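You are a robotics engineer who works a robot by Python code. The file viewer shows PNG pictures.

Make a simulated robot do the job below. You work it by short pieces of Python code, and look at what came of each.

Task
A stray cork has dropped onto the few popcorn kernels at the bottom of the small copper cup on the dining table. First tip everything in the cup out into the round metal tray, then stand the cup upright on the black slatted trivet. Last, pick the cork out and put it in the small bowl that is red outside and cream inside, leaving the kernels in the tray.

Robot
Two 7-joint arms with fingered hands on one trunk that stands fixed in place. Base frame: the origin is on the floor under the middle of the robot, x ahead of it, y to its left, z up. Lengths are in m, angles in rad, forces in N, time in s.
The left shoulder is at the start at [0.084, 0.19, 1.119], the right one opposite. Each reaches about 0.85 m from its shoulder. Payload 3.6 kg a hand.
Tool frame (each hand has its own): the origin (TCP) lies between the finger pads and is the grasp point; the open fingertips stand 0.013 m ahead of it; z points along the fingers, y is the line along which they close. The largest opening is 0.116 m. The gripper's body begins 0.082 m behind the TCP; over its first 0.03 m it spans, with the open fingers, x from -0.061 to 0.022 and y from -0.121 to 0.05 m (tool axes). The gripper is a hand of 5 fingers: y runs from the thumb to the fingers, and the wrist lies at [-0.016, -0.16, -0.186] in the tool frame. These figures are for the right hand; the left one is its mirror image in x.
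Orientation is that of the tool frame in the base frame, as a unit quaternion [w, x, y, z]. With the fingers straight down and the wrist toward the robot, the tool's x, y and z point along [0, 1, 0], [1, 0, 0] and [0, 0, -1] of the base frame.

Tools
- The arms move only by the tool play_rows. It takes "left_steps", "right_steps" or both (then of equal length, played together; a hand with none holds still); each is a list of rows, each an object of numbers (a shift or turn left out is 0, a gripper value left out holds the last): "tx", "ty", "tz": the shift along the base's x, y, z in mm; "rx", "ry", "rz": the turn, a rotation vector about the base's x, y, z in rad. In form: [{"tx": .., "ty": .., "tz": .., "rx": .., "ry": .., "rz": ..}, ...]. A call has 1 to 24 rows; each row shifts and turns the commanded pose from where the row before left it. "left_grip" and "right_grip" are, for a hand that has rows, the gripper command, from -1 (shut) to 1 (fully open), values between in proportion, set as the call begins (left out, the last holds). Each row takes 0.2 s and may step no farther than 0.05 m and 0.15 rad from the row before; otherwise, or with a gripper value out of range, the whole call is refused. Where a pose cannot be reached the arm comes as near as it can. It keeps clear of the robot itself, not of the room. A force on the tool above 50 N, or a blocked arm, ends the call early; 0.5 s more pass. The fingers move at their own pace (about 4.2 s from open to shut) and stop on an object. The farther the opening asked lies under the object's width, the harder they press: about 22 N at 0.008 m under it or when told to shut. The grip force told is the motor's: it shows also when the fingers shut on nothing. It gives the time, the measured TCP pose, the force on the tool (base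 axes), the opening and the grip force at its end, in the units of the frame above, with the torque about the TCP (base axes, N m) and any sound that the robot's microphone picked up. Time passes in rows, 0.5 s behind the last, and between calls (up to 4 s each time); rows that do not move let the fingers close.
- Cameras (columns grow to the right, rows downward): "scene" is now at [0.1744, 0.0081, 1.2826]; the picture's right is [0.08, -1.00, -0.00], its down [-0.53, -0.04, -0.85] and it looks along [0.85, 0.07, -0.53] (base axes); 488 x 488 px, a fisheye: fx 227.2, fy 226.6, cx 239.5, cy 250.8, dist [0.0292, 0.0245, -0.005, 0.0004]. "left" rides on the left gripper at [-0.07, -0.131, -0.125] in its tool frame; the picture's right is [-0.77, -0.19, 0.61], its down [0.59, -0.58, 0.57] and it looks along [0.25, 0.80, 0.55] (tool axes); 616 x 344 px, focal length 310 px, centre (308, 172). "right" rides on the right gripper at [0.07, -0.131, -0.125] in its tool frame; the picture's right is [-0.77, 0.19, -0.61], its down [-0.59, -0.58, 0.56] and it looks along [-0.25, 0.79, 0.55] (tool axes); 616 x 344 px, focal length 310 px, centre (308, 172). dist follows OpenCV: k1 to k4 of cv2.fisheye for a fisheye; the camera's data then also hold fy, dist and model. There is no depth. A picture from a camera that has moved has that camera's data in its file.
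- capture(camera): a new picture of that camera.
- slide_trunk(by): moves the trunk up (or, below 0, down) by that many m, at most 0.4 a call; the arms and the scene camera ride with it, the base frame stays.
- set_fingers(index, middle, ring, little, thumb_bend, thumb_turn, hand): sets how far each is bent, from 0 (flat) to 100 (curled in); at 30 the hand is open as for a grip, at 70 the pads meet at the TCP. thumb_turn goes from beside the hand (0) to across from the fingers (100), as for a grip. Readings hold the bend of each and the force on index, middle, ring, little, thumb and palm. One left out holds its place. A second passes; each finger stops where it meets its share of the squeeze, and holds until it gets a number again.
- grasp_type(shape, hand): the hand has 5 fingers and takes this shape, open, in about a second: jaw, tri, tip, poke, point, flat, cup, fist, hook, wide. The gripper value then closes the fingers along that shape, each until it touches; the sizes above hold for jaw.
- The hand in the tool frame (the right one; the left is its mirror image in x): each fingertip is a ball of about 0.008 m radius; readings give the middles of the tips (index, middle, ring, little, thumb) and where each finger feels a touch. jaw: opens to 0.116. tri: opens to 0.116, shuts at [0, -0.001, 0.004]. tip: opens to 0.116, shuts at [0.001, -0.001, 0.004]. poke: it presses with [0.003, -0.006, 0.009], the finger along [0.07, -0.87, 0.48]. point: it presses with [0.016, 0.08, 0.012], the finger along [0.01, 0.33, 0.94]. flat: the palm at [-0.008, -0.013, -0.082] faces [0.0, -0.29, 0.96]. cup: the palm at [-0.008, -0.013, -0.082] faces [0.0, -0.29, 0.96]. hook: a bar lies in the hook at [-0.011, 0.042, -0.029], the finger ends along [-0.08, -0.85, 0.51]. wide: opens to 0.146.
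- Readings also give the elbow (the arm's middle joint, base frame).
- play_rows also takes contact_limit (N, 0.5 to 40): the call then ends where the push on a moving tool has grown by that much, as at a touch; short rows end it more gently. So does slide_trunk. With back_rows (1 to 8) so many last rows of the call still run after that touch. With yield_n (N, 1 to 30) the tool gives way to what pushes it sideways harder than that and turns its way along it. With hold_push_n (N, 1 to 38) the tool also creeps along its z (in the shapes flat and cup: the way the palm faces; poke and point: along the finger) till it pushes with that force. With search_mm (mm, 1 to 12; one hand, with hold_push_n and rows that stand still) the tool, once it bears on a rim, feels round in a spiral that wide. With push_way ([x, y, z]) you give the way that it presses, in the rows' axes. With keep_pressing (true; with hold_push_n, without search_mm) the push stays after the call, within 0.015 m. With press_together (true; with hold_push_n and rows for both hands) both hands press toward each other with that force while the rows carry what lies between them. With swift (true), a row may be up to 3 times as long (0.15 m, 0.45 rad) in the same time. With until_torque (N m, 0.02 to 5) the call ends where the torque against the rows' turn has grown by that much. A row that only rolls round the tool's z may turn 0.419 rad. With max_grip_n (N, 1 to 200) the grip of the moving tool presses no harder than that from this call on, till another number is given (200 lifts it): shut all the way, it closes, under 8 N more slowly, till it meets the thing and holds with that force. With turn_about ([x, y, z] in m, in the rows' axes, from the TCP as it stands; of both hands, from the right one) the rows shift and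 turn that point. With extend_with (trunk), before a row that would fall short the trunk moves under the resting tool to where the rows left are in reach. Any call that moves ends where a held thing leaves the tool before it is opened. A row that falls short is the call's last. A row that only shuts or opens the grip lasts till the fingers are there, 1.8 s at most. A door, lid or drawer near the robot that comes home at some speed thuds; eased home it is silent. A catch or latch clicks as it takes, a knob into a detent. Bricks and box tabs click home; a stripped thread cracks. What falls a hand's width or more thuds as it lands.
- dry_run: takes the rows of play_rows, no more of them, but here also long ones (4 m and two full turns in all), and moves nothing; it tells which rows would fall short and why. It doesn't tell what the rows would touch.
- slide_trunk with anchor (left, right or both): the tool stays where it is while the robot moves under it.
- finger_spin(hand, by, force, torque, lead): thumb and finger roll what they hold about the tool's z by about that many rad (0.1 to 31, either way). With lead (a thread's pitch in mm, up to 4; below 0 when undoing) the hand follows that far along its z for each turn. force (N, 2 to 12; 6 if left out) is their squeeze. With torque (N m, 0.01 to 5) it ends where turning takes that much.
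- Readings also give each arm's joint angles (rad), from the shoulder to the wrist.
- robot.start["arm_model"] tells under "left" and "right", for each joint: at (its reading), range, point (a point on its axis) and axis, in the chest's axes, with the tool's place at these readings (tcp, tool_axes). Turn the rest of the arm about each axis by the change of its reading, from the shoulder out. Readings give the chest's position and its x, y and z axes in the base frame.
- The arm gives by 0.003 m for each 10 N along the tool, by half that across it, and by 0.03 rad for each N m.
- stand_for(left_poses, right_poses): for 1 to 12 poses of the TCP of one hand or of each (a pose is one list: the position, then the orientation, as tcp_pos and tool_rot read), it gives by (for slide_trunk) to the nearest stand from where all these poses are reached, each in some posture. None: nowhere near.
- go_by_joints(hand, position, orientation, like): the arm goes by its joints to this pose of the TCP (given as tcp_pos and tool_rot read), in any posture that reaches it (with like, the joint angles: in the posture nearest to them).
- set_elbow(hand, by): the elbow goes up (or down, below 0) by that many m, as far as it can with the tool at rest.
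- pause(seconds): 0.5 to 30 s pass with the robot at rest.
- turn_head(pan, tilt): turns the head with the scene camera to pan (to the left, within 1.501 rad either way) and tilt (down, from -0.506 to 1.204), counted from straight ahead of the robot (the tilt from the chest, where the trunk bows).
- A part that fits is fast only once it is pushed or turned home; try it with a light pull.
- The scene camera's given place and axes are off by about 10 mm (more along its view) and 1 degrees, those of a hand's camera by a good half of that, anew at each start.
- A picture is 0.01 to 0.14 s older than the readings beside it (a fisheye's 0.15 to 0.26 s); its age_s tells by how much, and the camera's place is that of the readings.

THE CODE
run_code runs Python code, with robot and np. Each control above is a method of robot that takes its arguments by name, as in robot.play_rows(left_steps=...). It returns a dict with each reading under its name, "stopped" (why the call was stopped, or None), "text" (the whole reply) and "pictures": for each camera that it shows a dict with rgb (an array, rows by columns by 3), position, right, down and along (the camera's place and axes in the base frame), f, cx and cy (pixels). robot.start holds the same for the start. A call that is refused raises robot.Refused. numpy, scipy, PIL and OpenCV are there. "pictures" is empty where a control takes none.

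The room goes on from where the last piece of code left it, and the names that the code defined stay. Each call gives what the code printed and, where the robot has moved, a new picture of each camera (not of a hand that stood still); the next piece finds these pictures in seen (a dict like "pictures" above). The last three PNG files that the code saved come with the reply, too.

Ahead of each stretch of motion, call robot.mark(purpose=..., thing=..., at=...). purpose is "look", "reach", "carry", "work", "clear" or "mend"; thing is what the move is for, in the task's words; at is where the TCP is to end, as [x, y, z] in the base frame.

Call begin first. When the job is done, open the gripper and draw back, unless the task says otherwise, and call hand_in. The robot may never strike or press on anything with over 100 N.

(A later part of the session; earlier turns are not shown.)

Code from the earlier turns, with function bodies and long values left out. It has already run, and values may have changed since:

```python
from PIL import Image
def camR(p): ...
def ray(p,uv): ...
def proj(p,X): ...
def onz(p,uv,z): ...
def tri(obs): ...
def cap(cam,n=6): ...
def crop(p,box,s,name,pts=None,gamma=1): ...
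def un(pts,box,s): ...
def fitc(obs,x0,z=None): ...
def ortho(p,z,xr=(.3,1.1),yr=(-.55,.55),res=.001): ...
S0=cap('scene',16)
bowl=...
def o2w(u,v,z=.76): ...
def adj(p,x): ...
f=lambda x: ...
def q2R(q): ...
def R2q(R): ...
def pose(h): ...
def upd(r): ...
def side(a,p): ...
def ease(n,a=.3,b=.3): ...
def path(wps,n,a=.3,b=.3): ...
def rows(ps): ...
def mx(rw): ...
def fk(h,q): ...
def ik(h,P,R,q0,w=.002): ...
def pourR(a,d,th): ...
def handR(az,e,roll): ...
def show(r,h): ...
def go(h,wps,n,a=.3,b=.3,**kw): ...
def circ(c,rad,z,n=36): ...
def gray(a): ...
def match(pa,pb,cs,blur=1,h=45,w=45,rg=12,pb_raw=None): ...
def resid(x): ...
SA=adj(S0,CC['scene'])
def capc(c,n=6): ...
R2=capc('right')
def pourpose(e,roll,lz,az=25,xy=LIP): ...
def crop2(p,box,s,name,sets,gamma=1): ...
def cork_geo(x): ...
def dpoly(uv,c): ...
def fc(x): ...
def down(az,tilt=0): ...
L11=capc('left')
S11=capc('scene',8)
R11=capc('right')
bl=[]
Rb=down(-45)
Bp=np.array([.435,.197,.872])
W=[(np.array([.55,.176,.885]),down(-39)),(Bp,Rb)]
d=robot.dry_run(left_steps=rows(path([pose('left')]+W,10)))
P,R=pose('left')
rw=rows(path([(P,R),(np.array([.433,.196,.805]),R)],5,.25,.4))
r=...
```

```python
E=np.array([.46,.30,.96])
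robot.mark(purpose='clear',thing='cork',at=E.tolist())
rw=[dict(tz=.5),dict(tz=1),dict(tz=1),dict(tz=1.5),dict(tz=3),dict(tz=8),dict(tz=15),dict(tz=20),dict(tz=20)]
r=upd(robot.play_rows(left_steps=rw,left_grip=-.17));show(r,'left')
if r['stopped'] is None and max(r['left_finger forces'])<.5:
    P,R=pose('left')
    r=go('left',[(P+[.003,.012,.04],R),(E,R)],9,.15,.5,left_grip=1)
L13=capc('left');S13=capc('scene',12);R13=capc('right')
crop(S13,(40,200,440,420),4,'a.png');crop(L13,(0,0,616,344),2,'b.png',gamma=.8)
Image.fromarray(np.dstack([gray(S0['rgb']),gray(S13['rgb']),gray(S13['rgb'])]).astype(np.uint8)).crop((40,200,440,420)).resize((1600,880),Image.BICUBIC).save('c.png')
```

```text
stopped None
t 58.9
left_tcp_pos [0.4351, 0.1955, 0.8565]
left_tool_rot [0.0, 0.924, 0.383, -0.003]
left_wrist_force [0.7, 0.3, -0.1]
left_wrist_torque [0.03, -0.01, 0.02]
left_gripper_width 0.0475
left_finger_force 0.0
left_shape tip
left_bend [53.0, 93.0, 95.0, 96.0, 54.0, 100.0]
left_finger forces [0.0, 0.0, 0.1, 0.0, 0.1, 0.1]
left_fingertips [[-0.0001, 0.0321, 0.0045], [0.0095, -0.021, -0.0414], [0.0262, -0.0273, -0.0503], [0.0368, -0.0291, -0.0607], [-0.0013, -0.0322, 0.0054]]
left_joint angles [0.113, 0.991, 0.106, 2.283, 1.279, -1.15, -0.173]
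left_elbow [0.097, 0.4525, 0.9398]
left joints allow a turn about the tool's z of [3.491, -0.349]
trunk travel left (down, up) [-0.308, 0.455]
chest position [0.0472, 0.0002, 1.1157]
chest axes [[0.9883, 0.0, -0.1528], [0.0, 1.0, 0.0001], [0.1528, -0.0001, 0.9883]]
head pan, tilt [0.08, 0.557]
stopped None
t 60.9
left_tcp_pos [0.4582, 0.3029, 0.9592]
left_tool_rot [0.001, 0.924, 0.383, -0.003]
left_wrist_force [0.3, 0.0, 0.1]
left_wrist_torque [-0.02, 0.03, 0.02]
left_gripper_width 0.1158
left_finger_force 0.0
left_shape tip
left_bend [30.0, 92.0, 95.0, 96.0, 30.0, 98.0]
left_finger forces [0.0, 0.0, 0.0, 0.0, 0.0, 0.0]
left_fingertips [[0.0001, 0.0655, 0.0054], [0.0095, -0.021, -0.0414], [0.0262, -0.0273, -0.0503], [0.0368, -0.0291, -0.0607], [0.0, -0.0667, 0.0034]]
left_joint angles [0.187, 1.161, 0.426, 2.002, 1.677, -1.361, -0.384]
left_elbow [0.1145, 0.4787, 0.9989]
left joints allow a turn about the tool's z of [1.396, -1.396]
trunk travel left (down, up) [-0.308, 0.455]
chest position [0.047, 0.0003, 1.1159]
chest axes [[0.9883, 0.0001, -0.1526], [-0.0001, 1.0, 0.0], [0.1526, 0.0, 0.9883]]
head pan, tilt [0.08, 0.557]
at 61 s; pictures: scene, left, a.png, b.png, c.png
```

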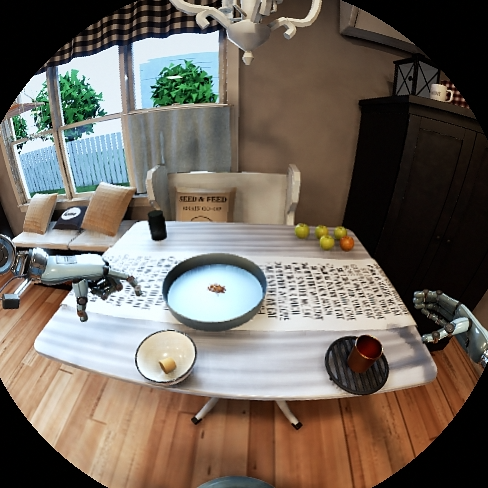

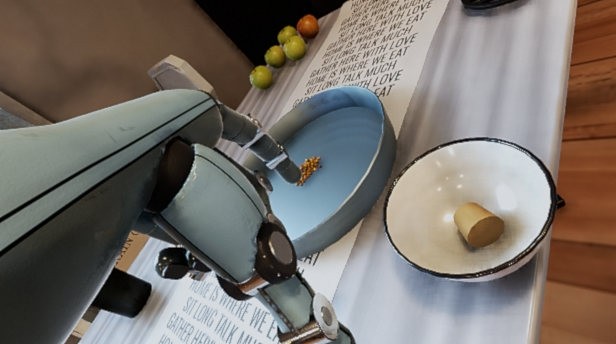

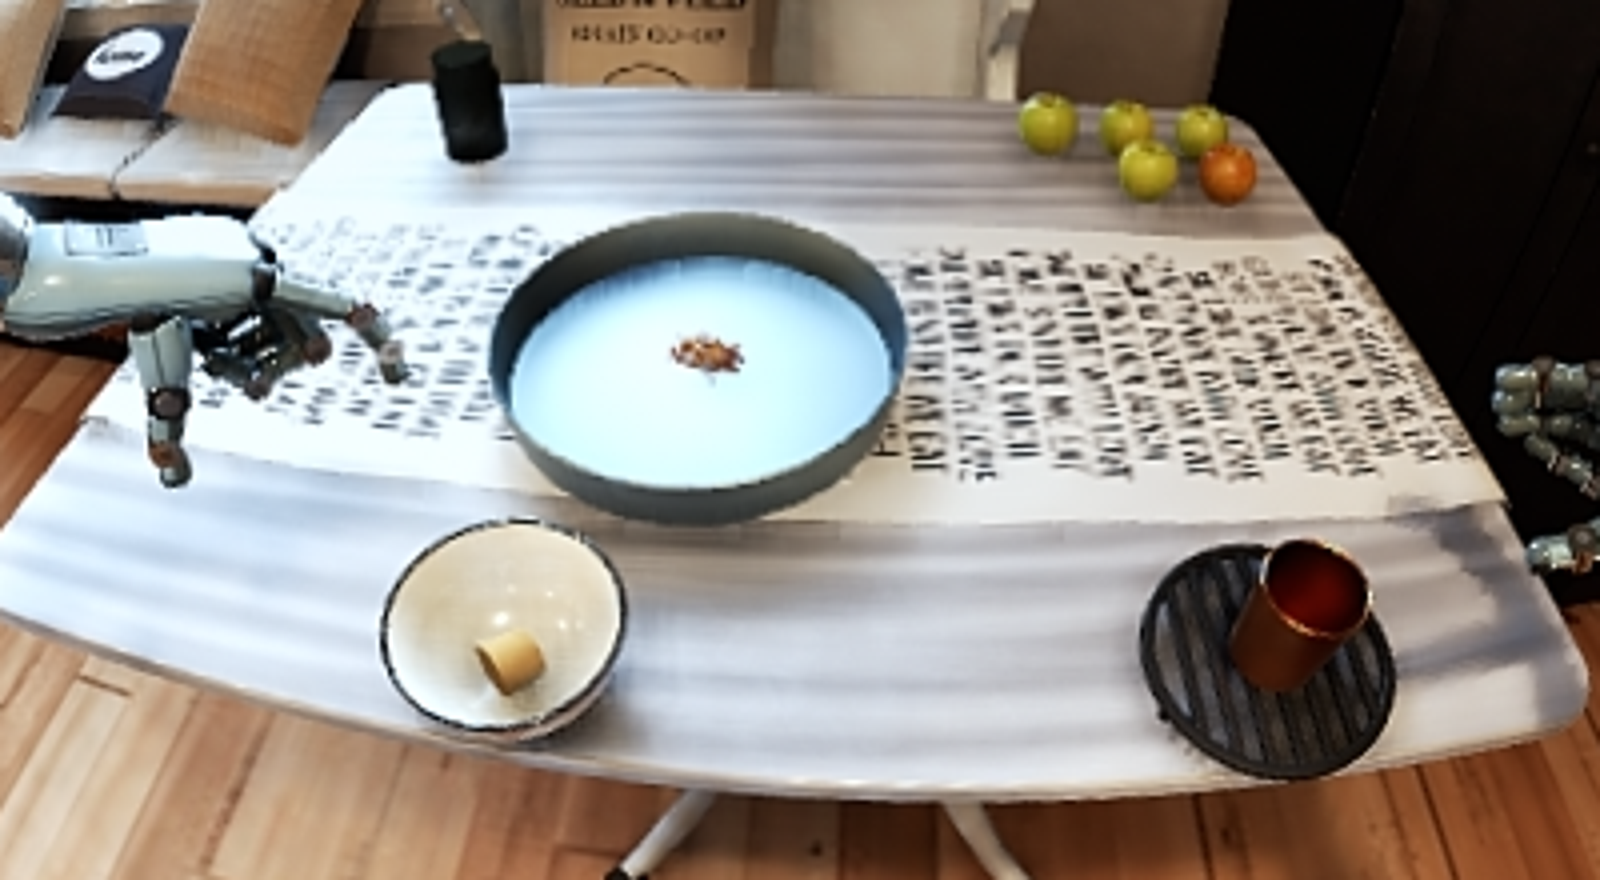

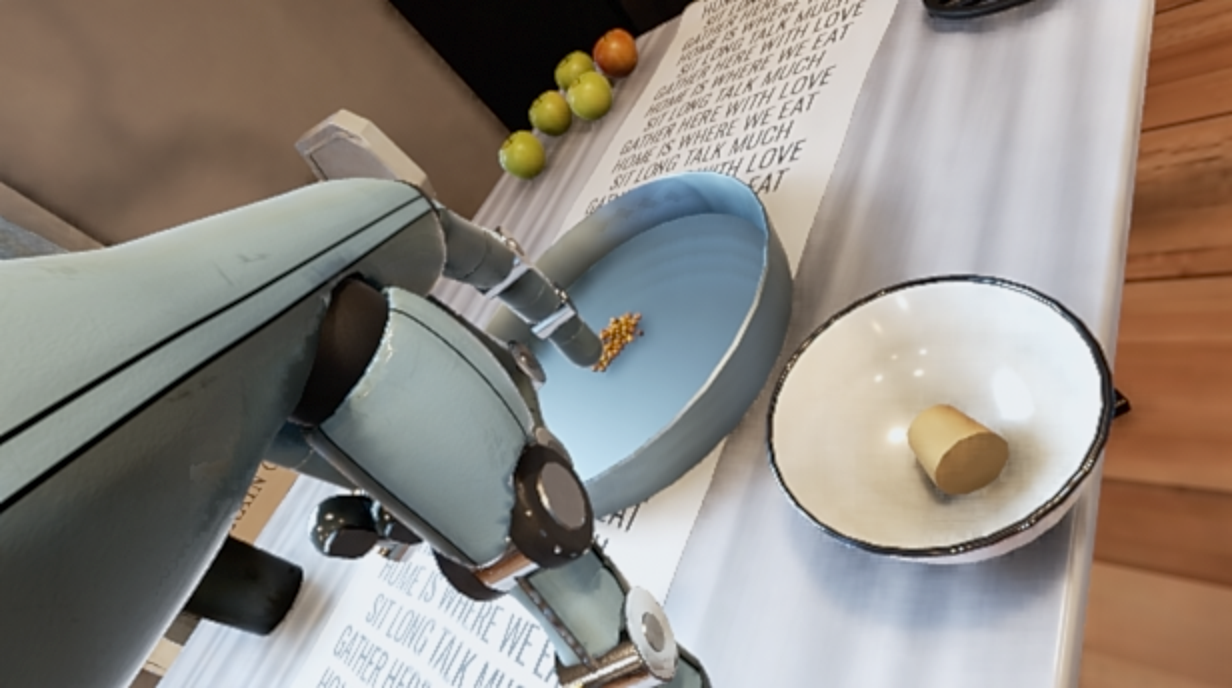

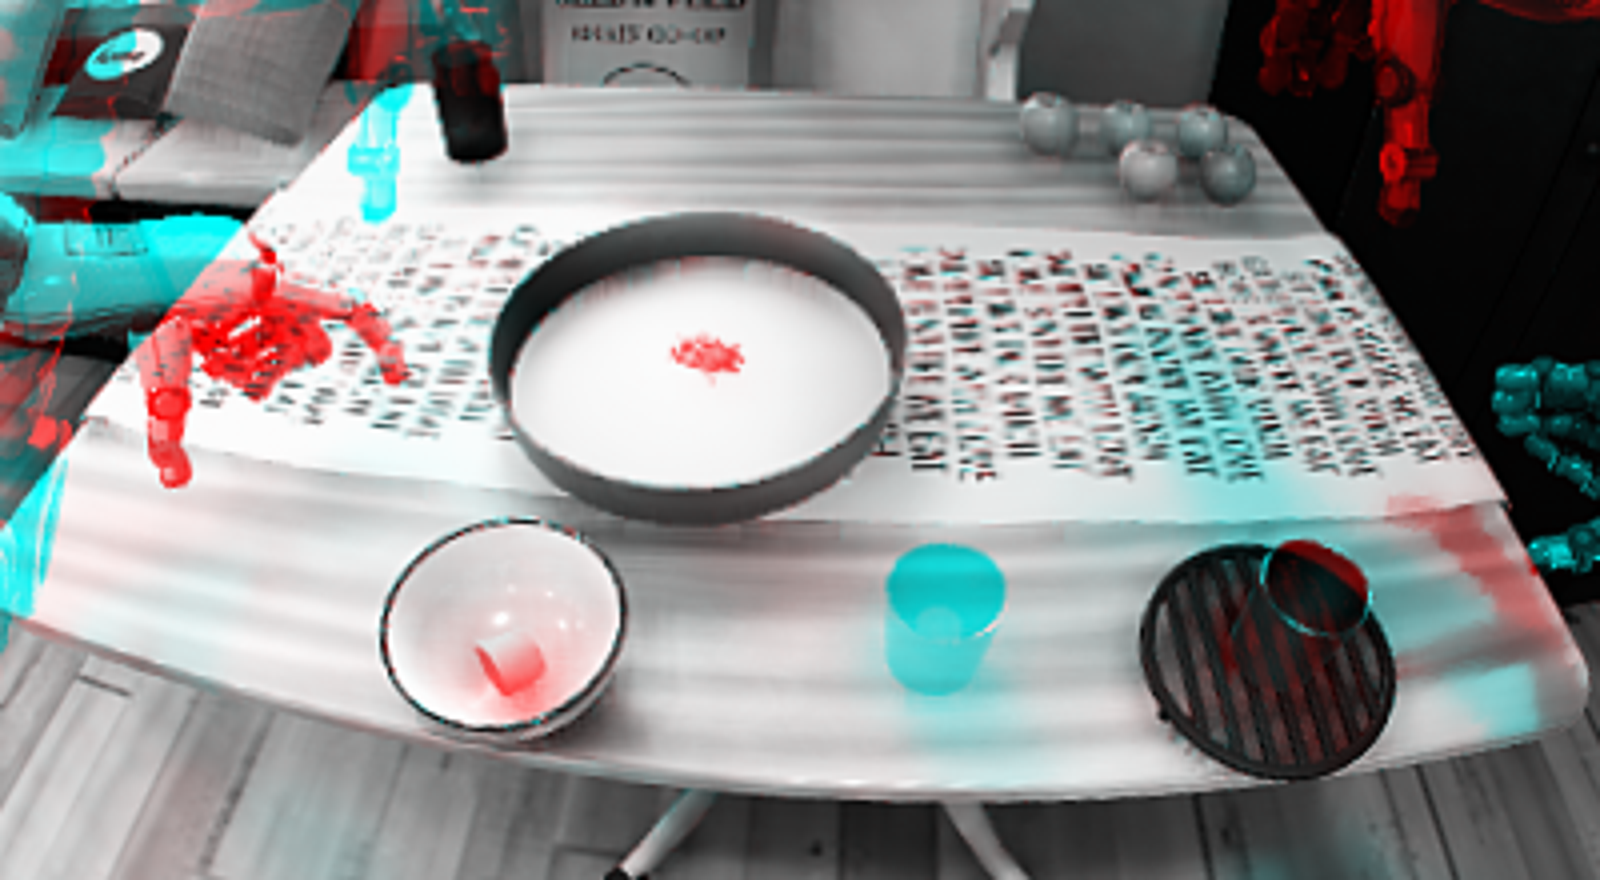

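Request:
hand_in()

```text
Handed in.
```

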